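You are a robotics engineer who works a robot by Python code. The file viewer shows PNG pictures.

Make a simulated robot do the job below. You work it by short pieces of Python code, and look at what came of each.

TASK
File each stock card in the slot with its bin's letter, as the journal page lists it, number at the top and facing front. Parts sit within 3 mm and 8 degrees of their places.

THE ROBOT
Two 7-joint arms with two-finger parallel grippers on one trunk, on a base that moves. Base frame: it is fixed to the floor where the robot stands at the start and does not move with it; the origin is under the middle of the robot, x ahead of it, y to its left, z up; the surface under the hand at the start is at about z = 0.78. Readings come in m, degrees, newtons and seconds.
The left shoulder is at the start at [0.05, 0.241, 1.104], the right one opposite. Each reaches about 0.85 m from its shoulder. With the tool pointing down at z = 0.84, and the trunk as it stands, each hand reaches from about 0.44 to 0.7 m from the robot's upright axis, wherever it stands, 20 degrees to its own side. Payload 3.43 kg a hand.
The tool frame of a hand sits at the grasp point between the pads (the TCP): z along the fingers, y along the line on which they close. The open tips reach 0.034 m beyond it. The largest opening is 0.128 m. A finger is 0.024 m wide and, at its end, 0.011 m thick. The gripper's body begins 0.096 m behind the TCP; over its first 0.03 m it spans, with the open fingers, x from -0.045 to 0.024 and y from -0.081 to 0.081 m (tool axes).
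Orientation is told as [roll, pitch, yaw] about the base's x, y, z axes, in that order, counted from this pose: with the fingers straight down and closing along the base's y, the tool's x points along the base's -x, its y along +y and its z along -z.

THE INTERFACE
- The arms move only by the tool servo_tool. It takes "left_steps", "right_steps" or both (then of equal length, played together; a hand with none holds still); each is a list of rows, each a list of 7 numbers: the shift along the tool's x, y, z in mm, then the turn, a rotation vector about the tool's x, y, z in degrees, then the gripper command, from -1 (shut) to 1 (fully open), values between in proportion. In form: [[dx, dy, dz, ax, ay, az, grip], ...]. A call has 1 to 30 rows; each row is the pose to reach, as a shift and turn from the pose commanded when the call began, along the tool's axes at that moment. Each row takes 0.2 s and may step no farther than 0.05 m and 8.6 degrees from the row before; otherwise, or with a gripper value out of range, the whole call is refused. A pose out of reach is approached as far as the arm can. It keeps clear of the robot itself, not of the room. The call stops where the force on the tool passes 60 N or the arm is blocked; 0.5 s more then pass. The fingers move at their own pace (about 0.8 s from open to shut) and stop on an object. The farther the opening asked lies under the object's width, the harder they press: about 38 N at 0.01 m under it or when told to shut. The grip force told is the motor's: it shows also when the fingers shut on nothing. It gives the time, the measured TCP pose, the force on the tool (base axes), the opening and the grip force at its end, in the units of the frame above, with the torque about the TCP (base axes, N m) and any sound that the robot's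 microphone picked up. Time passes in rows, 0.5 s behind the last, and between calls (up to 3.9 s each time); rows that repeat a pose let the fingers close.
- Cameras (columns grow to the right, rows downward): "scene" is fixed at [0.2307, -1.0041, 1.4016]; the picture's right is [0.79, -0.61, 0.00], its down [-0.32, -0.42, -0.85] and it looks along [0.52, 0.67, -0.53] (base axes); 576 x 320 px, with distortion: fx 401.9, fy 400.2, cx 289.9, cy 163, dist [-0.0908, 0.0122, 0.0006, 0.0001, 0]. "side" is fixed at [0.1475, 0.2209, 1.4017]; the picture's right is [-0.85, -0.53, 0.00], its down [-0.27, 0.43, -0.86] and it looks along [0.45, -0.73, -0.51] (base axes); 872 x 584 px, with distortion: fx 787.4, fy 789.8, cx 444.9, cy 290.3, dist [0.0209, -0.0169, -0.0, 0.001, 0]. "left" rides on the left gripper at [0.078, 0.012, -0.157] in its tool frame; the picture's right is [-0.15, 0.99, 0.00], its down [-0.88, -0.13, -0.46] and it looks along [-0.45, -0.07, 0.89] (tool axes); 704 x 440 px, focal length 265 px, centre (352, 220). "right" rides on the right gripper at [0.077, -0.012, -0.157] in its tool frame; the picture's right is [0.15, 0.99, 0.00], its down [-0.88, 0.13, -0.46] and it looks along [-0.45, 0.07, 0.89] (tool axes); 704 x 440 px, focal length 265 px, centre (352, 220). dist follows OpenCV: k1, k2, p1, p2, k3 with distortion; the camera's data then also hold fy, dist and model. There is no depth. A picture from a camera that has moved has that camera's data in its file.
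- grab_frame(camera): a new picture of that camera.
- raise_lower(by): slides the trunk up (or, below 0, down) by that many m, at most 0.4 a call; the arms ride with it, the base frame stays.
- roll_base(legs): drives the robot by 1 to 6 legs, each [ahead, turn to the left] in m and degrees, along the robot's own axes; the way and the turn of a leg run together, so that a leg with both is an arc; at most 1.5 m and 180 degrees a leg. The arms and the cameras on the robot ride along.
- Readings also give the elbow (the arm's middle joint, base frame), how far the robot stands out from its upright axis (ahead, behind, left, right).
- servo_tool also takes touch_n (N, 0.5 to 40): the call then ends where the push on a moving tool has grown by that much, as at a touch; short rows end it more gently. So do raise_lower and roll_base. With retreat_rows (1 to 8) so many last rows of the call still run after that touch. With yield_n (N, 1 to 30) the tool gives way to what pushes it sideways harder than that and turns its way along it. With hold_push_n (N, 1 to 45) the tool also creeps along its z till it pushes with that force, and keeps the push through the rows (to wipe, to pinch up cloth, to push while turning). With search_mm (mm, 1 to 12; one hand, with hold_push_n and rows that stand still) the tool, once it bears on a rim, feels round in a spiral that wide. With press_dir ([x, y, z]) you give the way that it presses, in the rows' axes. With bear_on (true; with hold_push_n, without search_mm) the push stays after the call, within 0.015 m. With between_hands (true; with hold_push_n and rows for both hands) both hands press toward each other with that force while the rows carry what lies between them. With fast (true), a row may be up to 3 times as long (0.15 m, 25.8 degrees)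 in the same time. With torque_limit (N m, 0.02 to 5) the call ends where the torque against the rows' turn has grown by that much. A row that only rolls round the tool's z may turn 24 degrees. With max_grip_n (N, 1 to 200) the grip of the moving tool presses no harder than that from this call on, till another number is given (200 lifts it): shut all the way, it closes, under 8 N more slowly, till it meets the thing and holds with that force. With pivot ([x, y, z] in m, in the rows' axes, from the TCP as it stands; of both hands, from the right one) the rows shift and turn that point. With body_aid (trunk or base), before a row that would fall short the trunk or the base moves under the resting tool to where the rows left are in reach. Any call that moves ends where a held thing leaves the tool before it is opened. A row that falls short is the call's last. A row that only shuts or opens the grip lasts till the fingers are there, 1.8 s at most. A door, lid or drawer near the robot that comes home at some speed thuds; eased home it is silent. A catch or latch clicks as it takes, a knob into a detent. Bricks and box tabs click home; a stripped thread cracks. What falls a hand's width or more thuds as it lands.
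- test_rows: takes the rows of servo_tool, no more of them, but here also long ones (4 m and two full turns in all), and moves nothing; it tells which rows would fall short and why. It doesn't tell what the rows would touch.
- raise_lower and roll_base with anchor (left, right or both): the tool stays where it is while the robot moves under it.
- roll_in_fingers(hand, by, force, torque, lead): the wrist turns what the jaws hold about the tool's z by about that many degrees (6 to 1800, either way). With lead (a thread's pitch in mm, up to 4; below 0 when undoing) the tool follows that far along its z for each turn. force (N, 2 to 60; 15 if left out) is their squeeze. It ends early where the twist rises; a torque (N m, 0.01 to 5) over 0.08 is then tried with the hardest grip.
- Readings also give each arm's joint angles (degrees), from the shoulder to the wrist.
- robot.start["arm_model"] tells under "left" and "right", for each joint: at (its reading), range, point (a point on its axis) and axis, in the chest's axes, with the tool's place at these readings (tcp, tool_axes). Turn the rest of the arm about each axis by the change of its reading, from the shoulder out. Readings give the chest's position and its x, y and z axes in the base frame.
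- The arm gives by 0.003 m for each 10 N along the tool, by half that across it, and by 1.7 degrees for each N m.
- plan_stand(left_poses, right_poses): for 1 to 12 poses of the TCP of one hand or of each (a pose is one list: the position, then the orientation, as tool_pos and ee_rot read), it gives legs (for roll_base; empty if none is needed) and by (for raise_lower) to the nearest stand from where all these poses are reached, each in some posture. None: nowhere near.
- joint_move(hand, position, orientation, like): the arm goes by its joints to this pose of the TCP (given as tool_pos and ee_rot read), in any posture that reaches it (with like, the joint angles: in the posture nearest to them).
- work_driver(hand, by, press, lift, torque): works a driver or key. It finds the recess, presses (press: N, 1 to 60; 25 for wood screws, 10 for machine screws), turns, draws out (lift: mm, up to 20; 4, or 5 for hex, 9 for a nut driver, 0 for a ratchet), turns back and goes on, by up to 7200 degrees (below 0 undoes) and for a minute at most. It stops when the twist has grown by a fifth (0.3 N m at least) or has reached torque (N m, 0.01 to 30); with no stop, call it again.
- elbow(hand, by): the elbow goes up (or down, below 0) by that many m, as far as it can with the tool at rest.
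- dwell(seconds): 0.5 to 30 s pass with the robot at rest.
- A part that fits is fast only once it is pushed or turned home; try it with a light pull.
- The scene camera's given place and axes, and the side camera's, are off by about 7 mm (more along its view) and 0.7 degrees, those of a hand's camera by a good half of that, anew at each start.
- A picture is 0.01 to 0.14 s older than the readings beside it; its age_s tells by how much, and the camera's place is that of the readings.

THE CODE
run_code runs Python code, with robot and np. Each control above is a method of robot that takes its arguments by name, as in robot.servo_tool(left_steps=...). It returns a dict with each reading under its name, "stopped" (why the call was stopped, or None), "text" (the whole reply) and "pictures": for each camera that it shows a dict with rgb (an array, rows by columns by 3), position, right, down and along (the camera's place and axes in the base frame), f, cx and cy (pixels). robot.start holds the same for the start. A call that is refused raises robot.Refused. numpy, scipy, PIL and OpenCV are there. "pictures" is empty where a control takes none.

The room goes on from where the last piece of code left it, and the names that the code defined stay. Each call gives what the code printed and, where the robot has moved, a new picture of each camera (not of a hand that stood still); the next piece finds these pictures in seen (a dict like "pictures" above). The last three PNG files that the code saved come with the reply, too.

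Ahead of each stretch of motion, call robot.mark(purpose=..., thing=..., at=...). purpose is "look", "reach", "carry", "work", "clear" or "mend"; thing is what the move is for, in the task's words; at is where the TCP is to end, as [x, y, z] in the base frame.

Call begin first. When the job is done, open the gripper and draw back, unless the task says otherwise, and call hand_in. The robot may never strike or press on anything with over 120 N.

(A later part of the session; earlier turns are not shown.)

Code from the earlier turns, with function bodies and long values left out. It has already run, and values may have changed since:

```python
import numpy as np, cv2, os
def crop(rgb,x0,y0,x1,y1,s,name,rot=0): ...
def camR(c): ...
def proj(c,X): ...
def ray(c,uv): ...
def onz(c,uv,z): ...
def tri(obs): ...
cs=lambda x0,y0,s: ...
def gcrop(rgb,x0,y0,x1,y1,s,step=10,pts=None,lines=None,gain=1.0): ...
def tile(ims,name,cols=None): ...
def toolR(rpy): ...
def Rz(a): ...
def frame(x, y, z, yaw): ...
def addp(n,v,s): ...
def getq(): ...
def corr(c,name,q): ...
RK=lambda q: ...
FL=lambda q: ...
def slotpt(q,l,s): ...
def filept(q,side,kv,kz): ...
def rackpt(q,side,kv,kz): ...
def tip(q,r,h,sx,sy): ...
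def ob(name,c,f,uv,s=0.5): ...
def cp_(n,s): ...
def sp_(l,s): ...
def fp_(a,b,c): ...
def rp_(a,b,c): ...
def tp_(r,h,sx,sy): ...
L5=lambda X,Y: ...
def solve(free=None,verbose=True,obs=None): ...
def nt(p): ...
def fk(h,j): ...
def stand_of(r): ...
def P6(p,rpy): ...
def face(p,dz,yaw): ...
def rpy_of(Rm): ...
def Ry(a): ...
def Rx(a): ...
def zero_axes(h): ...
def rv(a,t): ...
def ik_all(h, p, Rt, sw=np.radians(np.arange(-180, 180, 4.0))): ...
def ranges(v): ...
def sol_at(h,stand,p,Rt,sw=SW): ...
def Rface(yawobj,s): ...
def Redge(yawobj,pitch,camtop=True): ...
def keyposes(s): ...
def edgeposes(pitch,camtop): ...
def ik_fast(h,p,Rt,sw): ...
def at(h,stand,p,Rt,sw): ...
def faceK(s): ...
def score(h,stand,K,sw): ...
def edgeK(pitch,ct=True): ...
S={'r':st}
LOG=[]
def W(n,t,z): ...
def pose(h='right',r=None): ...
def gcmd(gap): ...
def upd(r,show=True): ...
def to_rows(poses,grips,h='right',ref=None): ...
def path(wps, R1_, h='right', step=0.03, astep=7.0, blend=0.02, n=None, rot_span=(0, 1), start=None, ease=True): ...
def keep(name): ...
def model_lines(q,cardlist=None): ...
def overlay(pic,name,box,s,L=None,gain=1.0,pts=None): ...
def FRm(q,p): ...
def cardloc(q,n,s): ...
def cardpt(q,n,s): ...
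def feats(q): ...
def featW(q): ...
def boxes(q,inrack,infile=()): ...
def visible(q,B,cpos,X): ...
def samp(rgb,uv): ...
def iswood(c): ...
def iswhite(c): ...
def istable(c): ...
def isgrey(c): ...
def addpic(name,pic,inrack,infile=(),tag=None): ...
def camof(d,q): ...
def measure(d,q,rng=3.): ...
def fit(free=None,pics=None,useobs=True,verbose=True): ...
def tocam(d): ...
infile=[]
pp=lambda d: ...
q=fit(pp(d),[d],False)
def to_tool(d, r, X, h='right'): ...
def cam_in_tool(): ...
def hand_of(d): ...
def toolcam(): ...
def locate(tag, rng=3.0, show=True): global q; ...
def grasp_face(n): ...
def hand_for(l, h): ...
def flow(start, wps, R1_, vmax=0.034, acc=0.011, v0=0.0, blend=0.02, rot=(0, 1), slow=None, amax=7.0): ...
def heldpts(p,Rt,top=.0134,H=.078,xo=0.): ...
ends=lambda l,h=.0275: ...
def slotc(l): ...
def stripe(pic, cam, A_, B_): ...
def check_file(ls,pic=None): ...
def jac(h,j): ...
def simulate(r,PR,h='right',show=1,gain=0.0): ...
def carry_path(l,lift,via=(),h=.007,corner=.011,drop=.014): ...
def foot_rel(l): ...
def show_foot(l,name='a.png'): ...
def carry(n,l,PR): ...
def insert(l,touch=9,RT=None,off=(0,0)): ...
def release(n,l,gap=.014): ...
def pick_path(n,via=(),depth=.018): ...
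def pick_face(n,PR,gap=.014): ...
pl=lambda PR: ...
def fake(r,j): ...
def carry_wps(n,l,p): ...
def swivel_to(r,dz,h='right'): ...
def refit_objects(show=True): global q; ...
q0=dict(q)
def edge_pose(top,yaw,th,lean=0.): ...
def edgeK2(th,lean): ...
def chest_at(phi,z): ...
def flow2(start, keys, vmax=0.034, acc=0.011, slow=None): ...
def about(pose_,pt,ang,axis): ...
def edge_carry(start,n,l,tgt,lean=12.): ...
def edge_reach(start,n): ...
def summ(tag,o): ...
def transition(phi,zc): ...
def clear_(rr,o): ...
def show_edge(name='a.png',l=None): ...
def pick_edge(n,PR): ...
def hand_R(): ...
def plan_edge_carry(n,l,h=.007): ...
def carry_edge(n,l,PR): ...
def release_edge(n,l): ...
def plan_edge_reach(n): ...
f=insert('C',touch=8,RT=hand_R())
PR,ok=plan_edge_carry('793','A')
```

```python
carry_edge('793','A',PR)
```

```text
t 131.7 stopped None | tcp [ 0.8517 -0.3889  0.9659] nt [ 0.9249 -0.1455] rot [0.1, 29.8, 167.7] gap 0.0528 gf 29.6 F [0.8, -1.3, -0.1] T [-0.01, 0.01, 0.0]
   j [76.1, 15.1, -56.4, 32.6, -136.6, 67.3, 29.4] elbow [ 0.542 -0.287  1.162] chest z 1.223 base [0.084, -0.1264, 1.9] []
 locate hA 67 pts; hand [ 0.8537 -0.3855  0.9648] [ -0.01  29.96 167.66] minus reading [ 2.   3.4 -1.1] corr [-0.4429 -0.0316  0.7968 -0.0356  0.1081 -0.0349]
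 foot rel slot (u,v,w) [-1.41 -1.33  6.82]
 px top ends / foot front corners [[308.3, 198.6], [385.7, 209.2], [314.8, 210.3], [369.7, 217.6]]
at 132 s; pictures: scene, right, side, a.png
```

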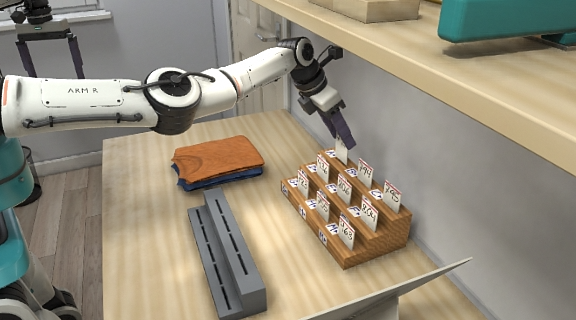

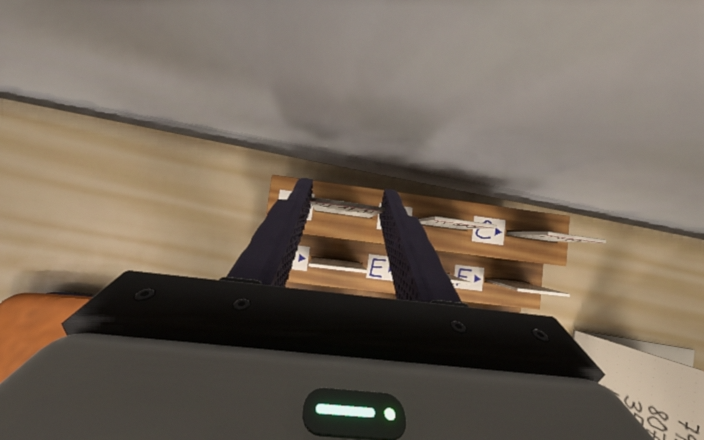

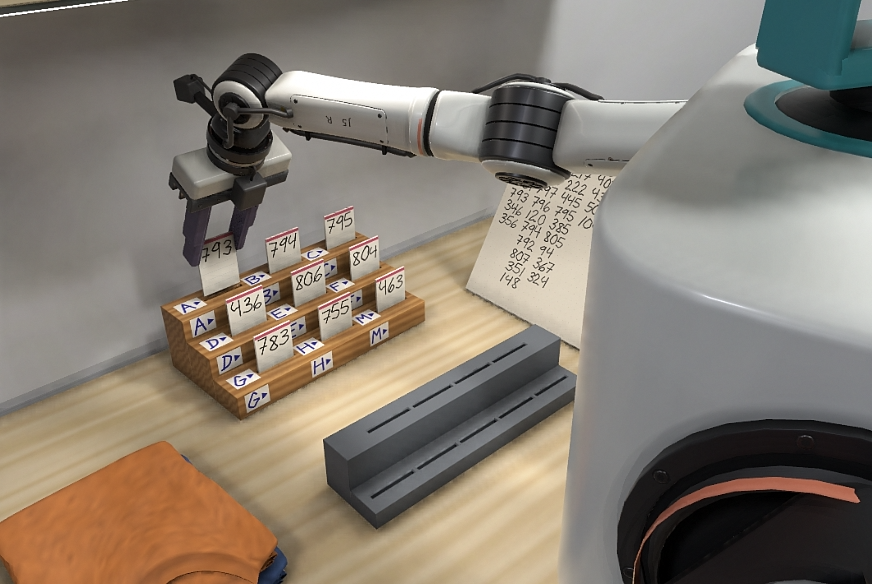

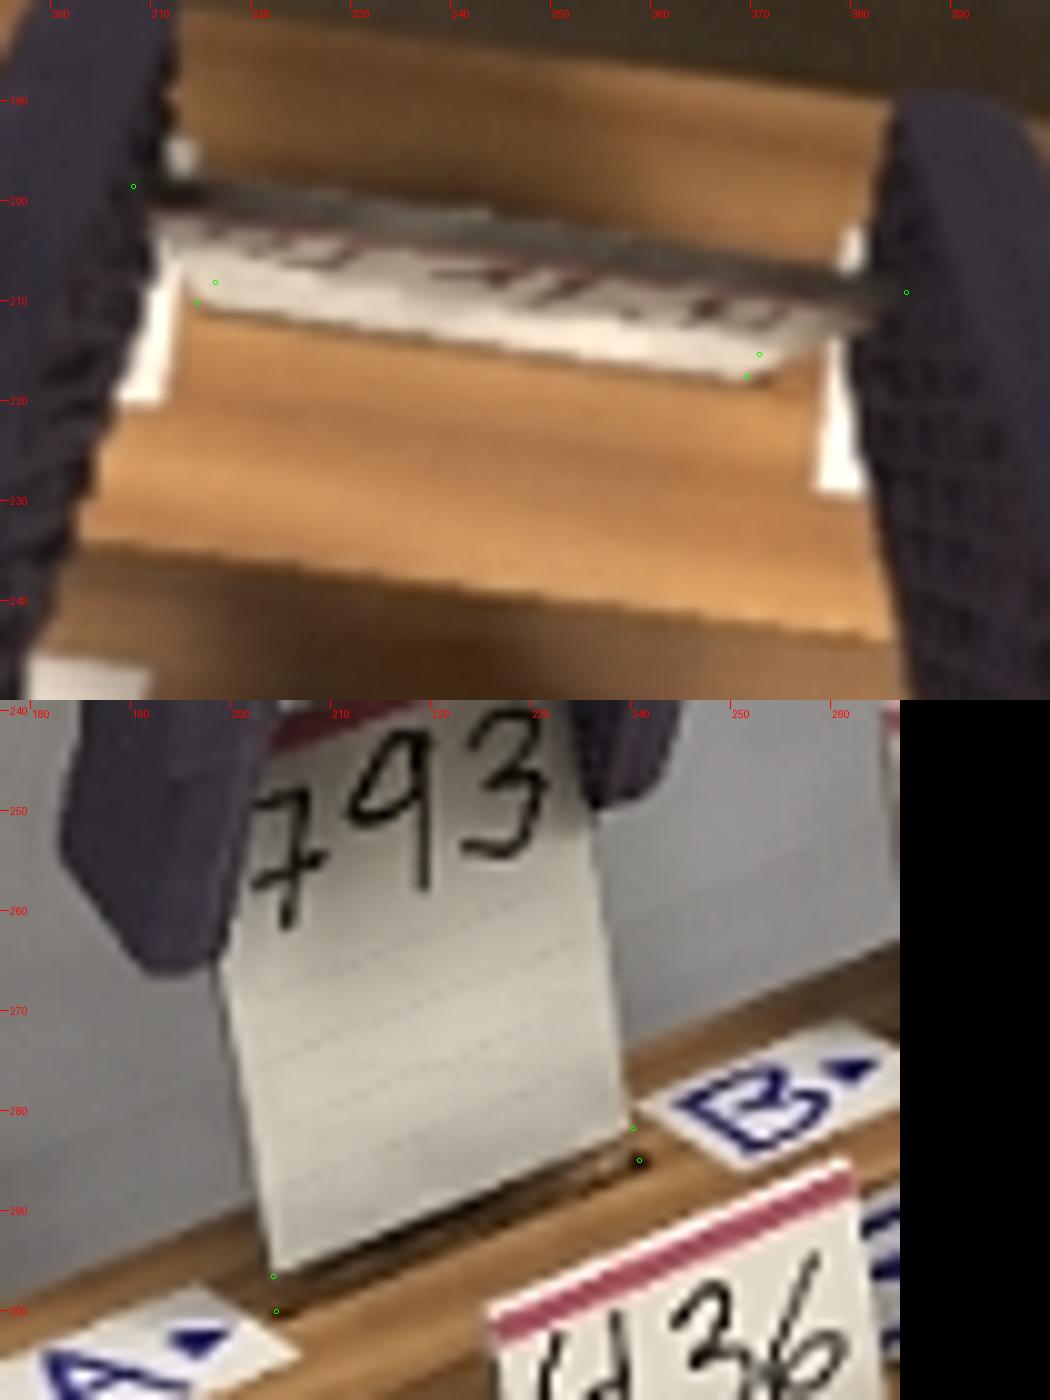

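```python
f=insert('A',touch=8,RT=hand_R())
assert f[2]<-22.3
p,Rt=S['true']; end=W(.66,-.19,.99)
PR=flow((p,Rt),[p-Rt[:,2]*.06,end],Rt,vmax=.035,blend=[0,.025,0],slow=(.04,.015,0,1))
o=simulate(S['r'],PR,show=0); summ('back',o); print(clear_(S['r'],o)); assert min(clear_(S['r'],o))>.02
robot.mark(purpose='clear',thing='stock card 793 in slot A',at=end.round(3).tolist())
n=len(PR); gr=[gcmd(.072)]+list(np.interp(np.arange(n),[4,n-2],[gcmd(.072),1]))
r=upd(robot.servo_tool(right_steps=to_rows([(p,Rt)]+PR,gr,ref=(p,Rt)))); infile.append('A')
refit_objects(); pic=check_file(list('ABCDEFGHM'))
print('rack total shift',(nt(RK(q)(.168,.044,0)-RK(q0)(.168,.044,0))*1000).round(1),'file',(nt(FL(q)(.158,.08,0)-FL(q0)(.158,.08,0))*1000).round(1))
gcrop(pic['rgb'],150,195,440,430,5,step=0).save('a.png')
gcrop(robot.grab_frame(camera='scene')['pictures']['scene']['rgb'],270,125,420,275,8,step=0).save('b.png')
```

```text
t 134.3 stopped None | tcp [ 0.8528 -0.3904  0.935 ] nt [ 0.9264 -0.1467] rot [0.3, 30.0, 167.8] gap 0.0528 gf 29.4 F [-1.3, 0.8, 4.0] T [-0.12, 0.06, -0.02]
   j [74.5, 13.4, -57.0, 28.2, -136.7, 62.8, 28.3] elbow [ 0.538 -0.276  1.15 ] chest z 1.2233 base [0.084, -0.1264, 1.9] []
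 locate iA60 58 pts; hand [ 0.8548 -0.3877  0.9348] [  0.03  30.04 167.65] minus reading [ 2.   2.7 -0.2] corr [-1.0558 -0.456   0.7811 -0.0856  0.1323  0.0243]
 foot rel slot (u,v,w) [  0.56   0.34 -23.15]
  back n=13 margin [ 96.  37.  90.  22.  27.  16. 102.] end [  54.   50.  -54.  122. -135.   99.   70.] elbow n< 0.54 z 1.11 1.15 t> -0.48 err 0.0
(np.float64(0.109), np.float64(0.044))
t 138.1 stopped None | tcp [ 0.5817 -0.3658  0.9873] nt [ 0.6586 -0.1959] rot [-0.2, 29.9, 167.5] gap 0.1282 gf 0.1 F [0.2, -0.5, -0.5] T [0.0, -0.03, -0.03]
   j [53.8, 51.1, -53.7, 122.8, -134.7, 98.0, 70.4] elbow [ 0.473 -0.483  1.11 ] chest z 1.2224 base [0.0841, -0.1264, 1.9] []
 pts [224, 118] rack moved (n,t) mm [-1.09  0.02] turn -0.4 | file [-0.02  0.06] 0.0
 slot A stripe vs 52 mm top [-3.15, -3.25]
 slot B stripe vs 52 mm top [-3.37, -3.37]
 slot C stripe vs 52 mm top [-3.35, -3.47]
 slot D stripe vs 52 mm top [-3.06, -3.05]
 slot E stripe vs 52 mm top [-3.12, -3.02]
 slot F stripe vs 52 mm top [-4.14, None]
 slot G stripe vs 52 mm top [-3.39, -3.35]
 slot H stripe vs 52 mm top [-2.14, None]
 slot M stripe vs 52 mm top [-3.3, -3.2]
rack total shift [-2. -0.  0.] file [0. 0. 0.]
at 138 s; pictures: scene, right, side, a.png, b.png
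```

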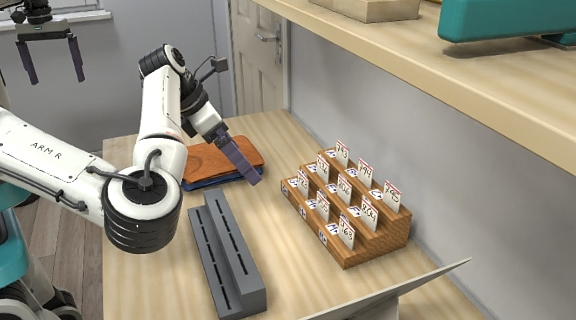

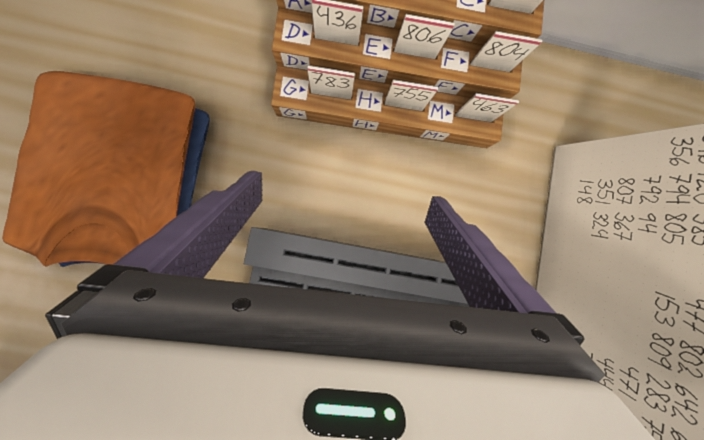

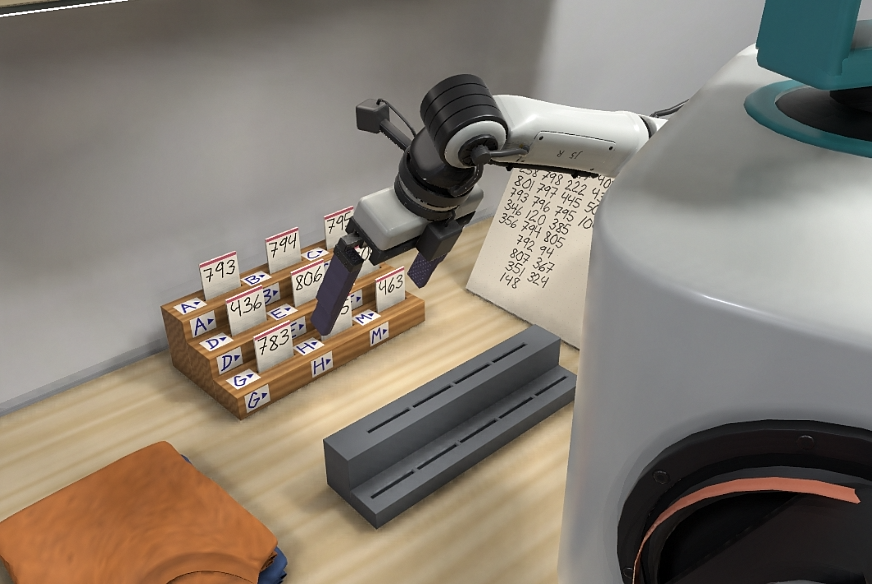

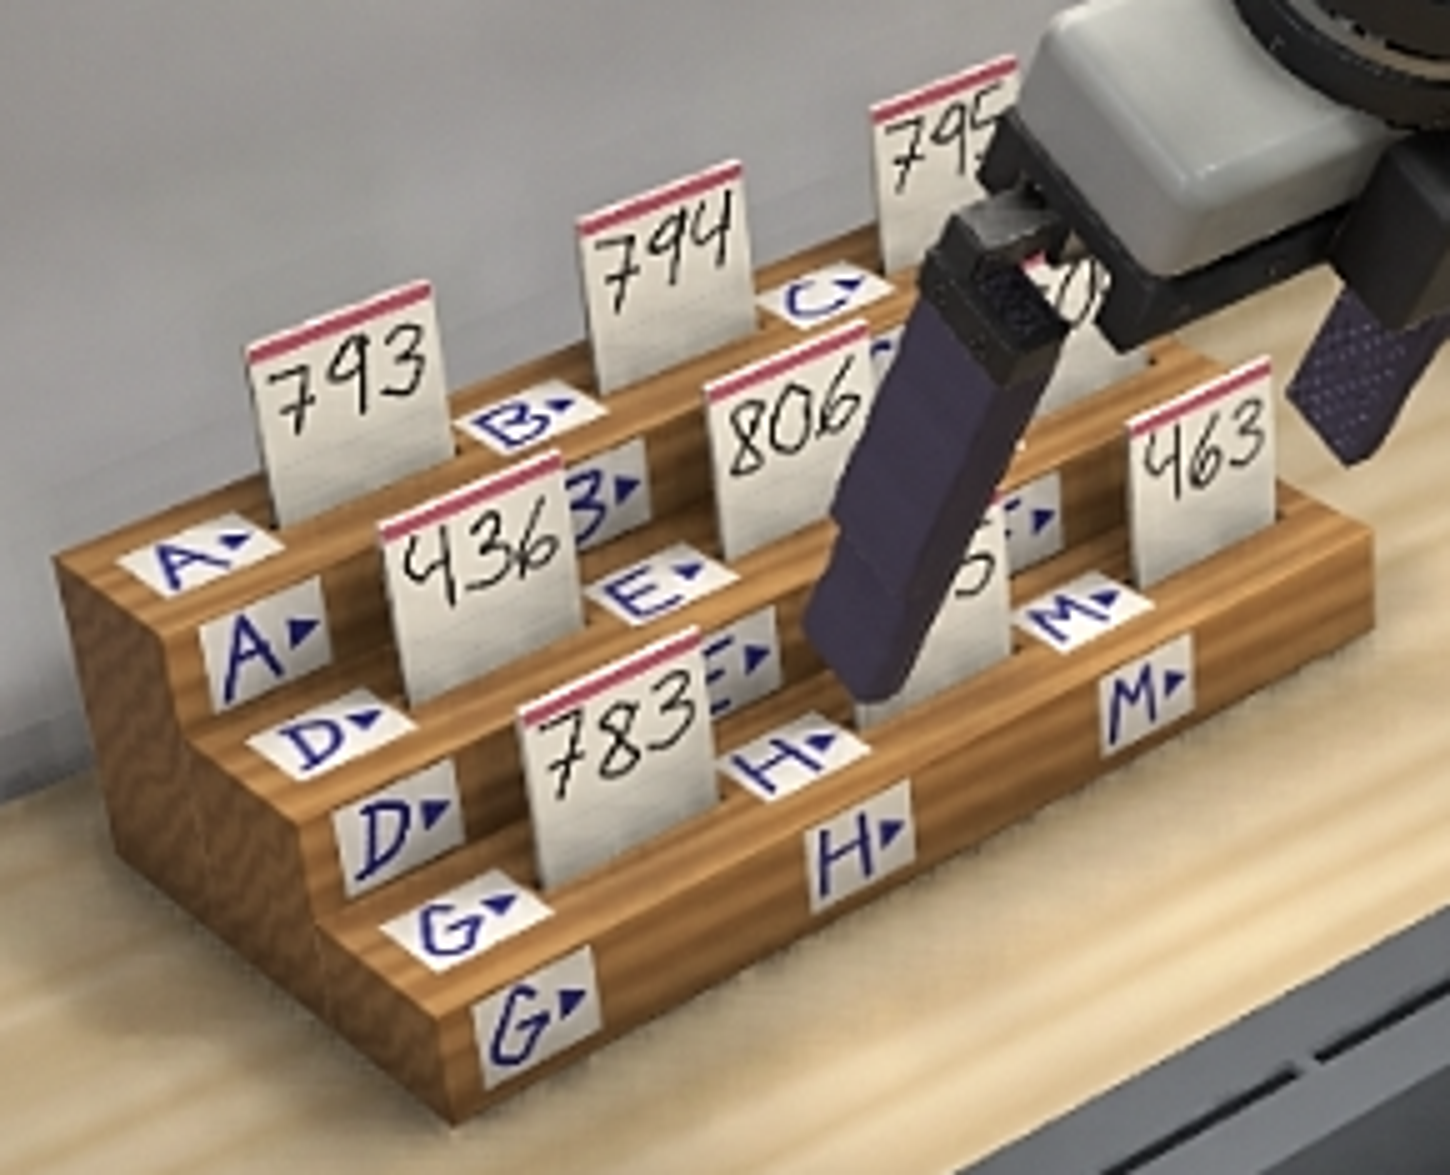

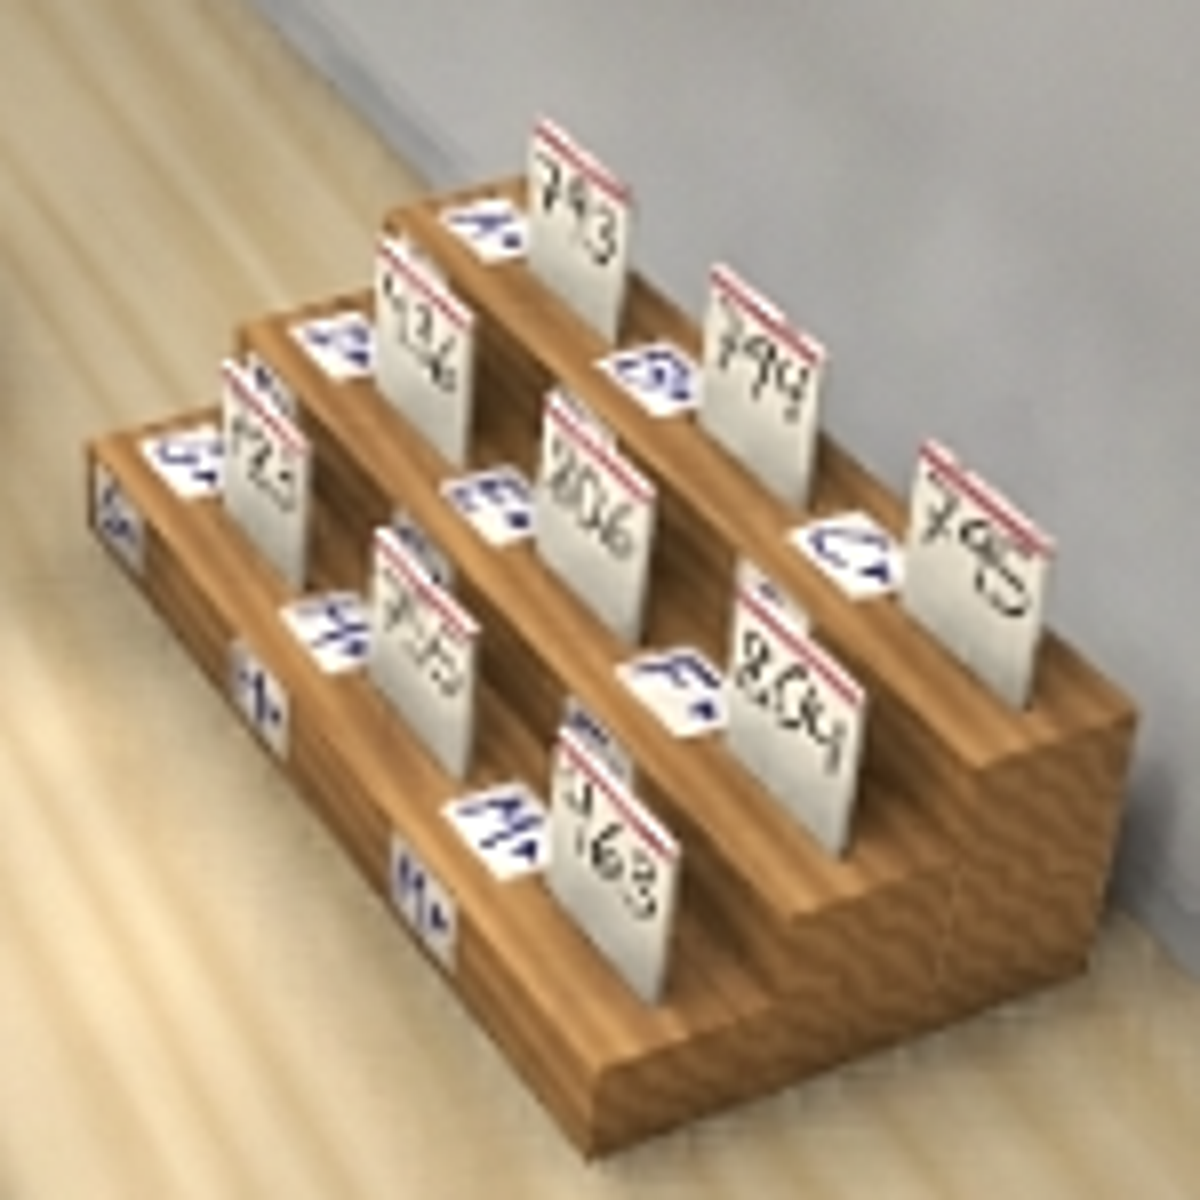

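```python
pic=robot.grab_frame(camera='scene')['pictures']['scene']; cC=corr(pic,'scene',q); u=FRm(q,'f')[1][:,0]*.027
for l in 'ABCDEFGHM': print(l,stripe(pic,cC,slotc(l)+[0,0,.052]-u,slotc(l)+[0,0,.052]+u))
print([r_['stopped'] for r_ in LOG if r_['stopped']]); print([l for r_ in LOG for l in r_['text'].split('\n') if 'sound' in l.lower() or 'heard' in l.lower()])
```

```text
A [-3.89, -3.19]
B [-3.97, -3.73]
C [-4.27, -4.27]
D [-4.74, -3.46]
E [-3.82, -3.59]
F [-4.71, -3.82]
G [-5.04, -2.82]
H [-4.89, -3.46]
M [-4.59, -4.45]
["stopped in row 6 (right hand): the force on the tool changed by as much as was asked; the commanded pose now lies on the row's line, as far along as the tool got", "stopped in row 12 (right hand): the force on the tool changed by as much as was asked; the commanded pose now lies on the row's line, as far along as the tool got"]
[]
at 138 s; pictures: none, as the robot has not moved
```

Request:
hand_in()

```text
Handed in.
```

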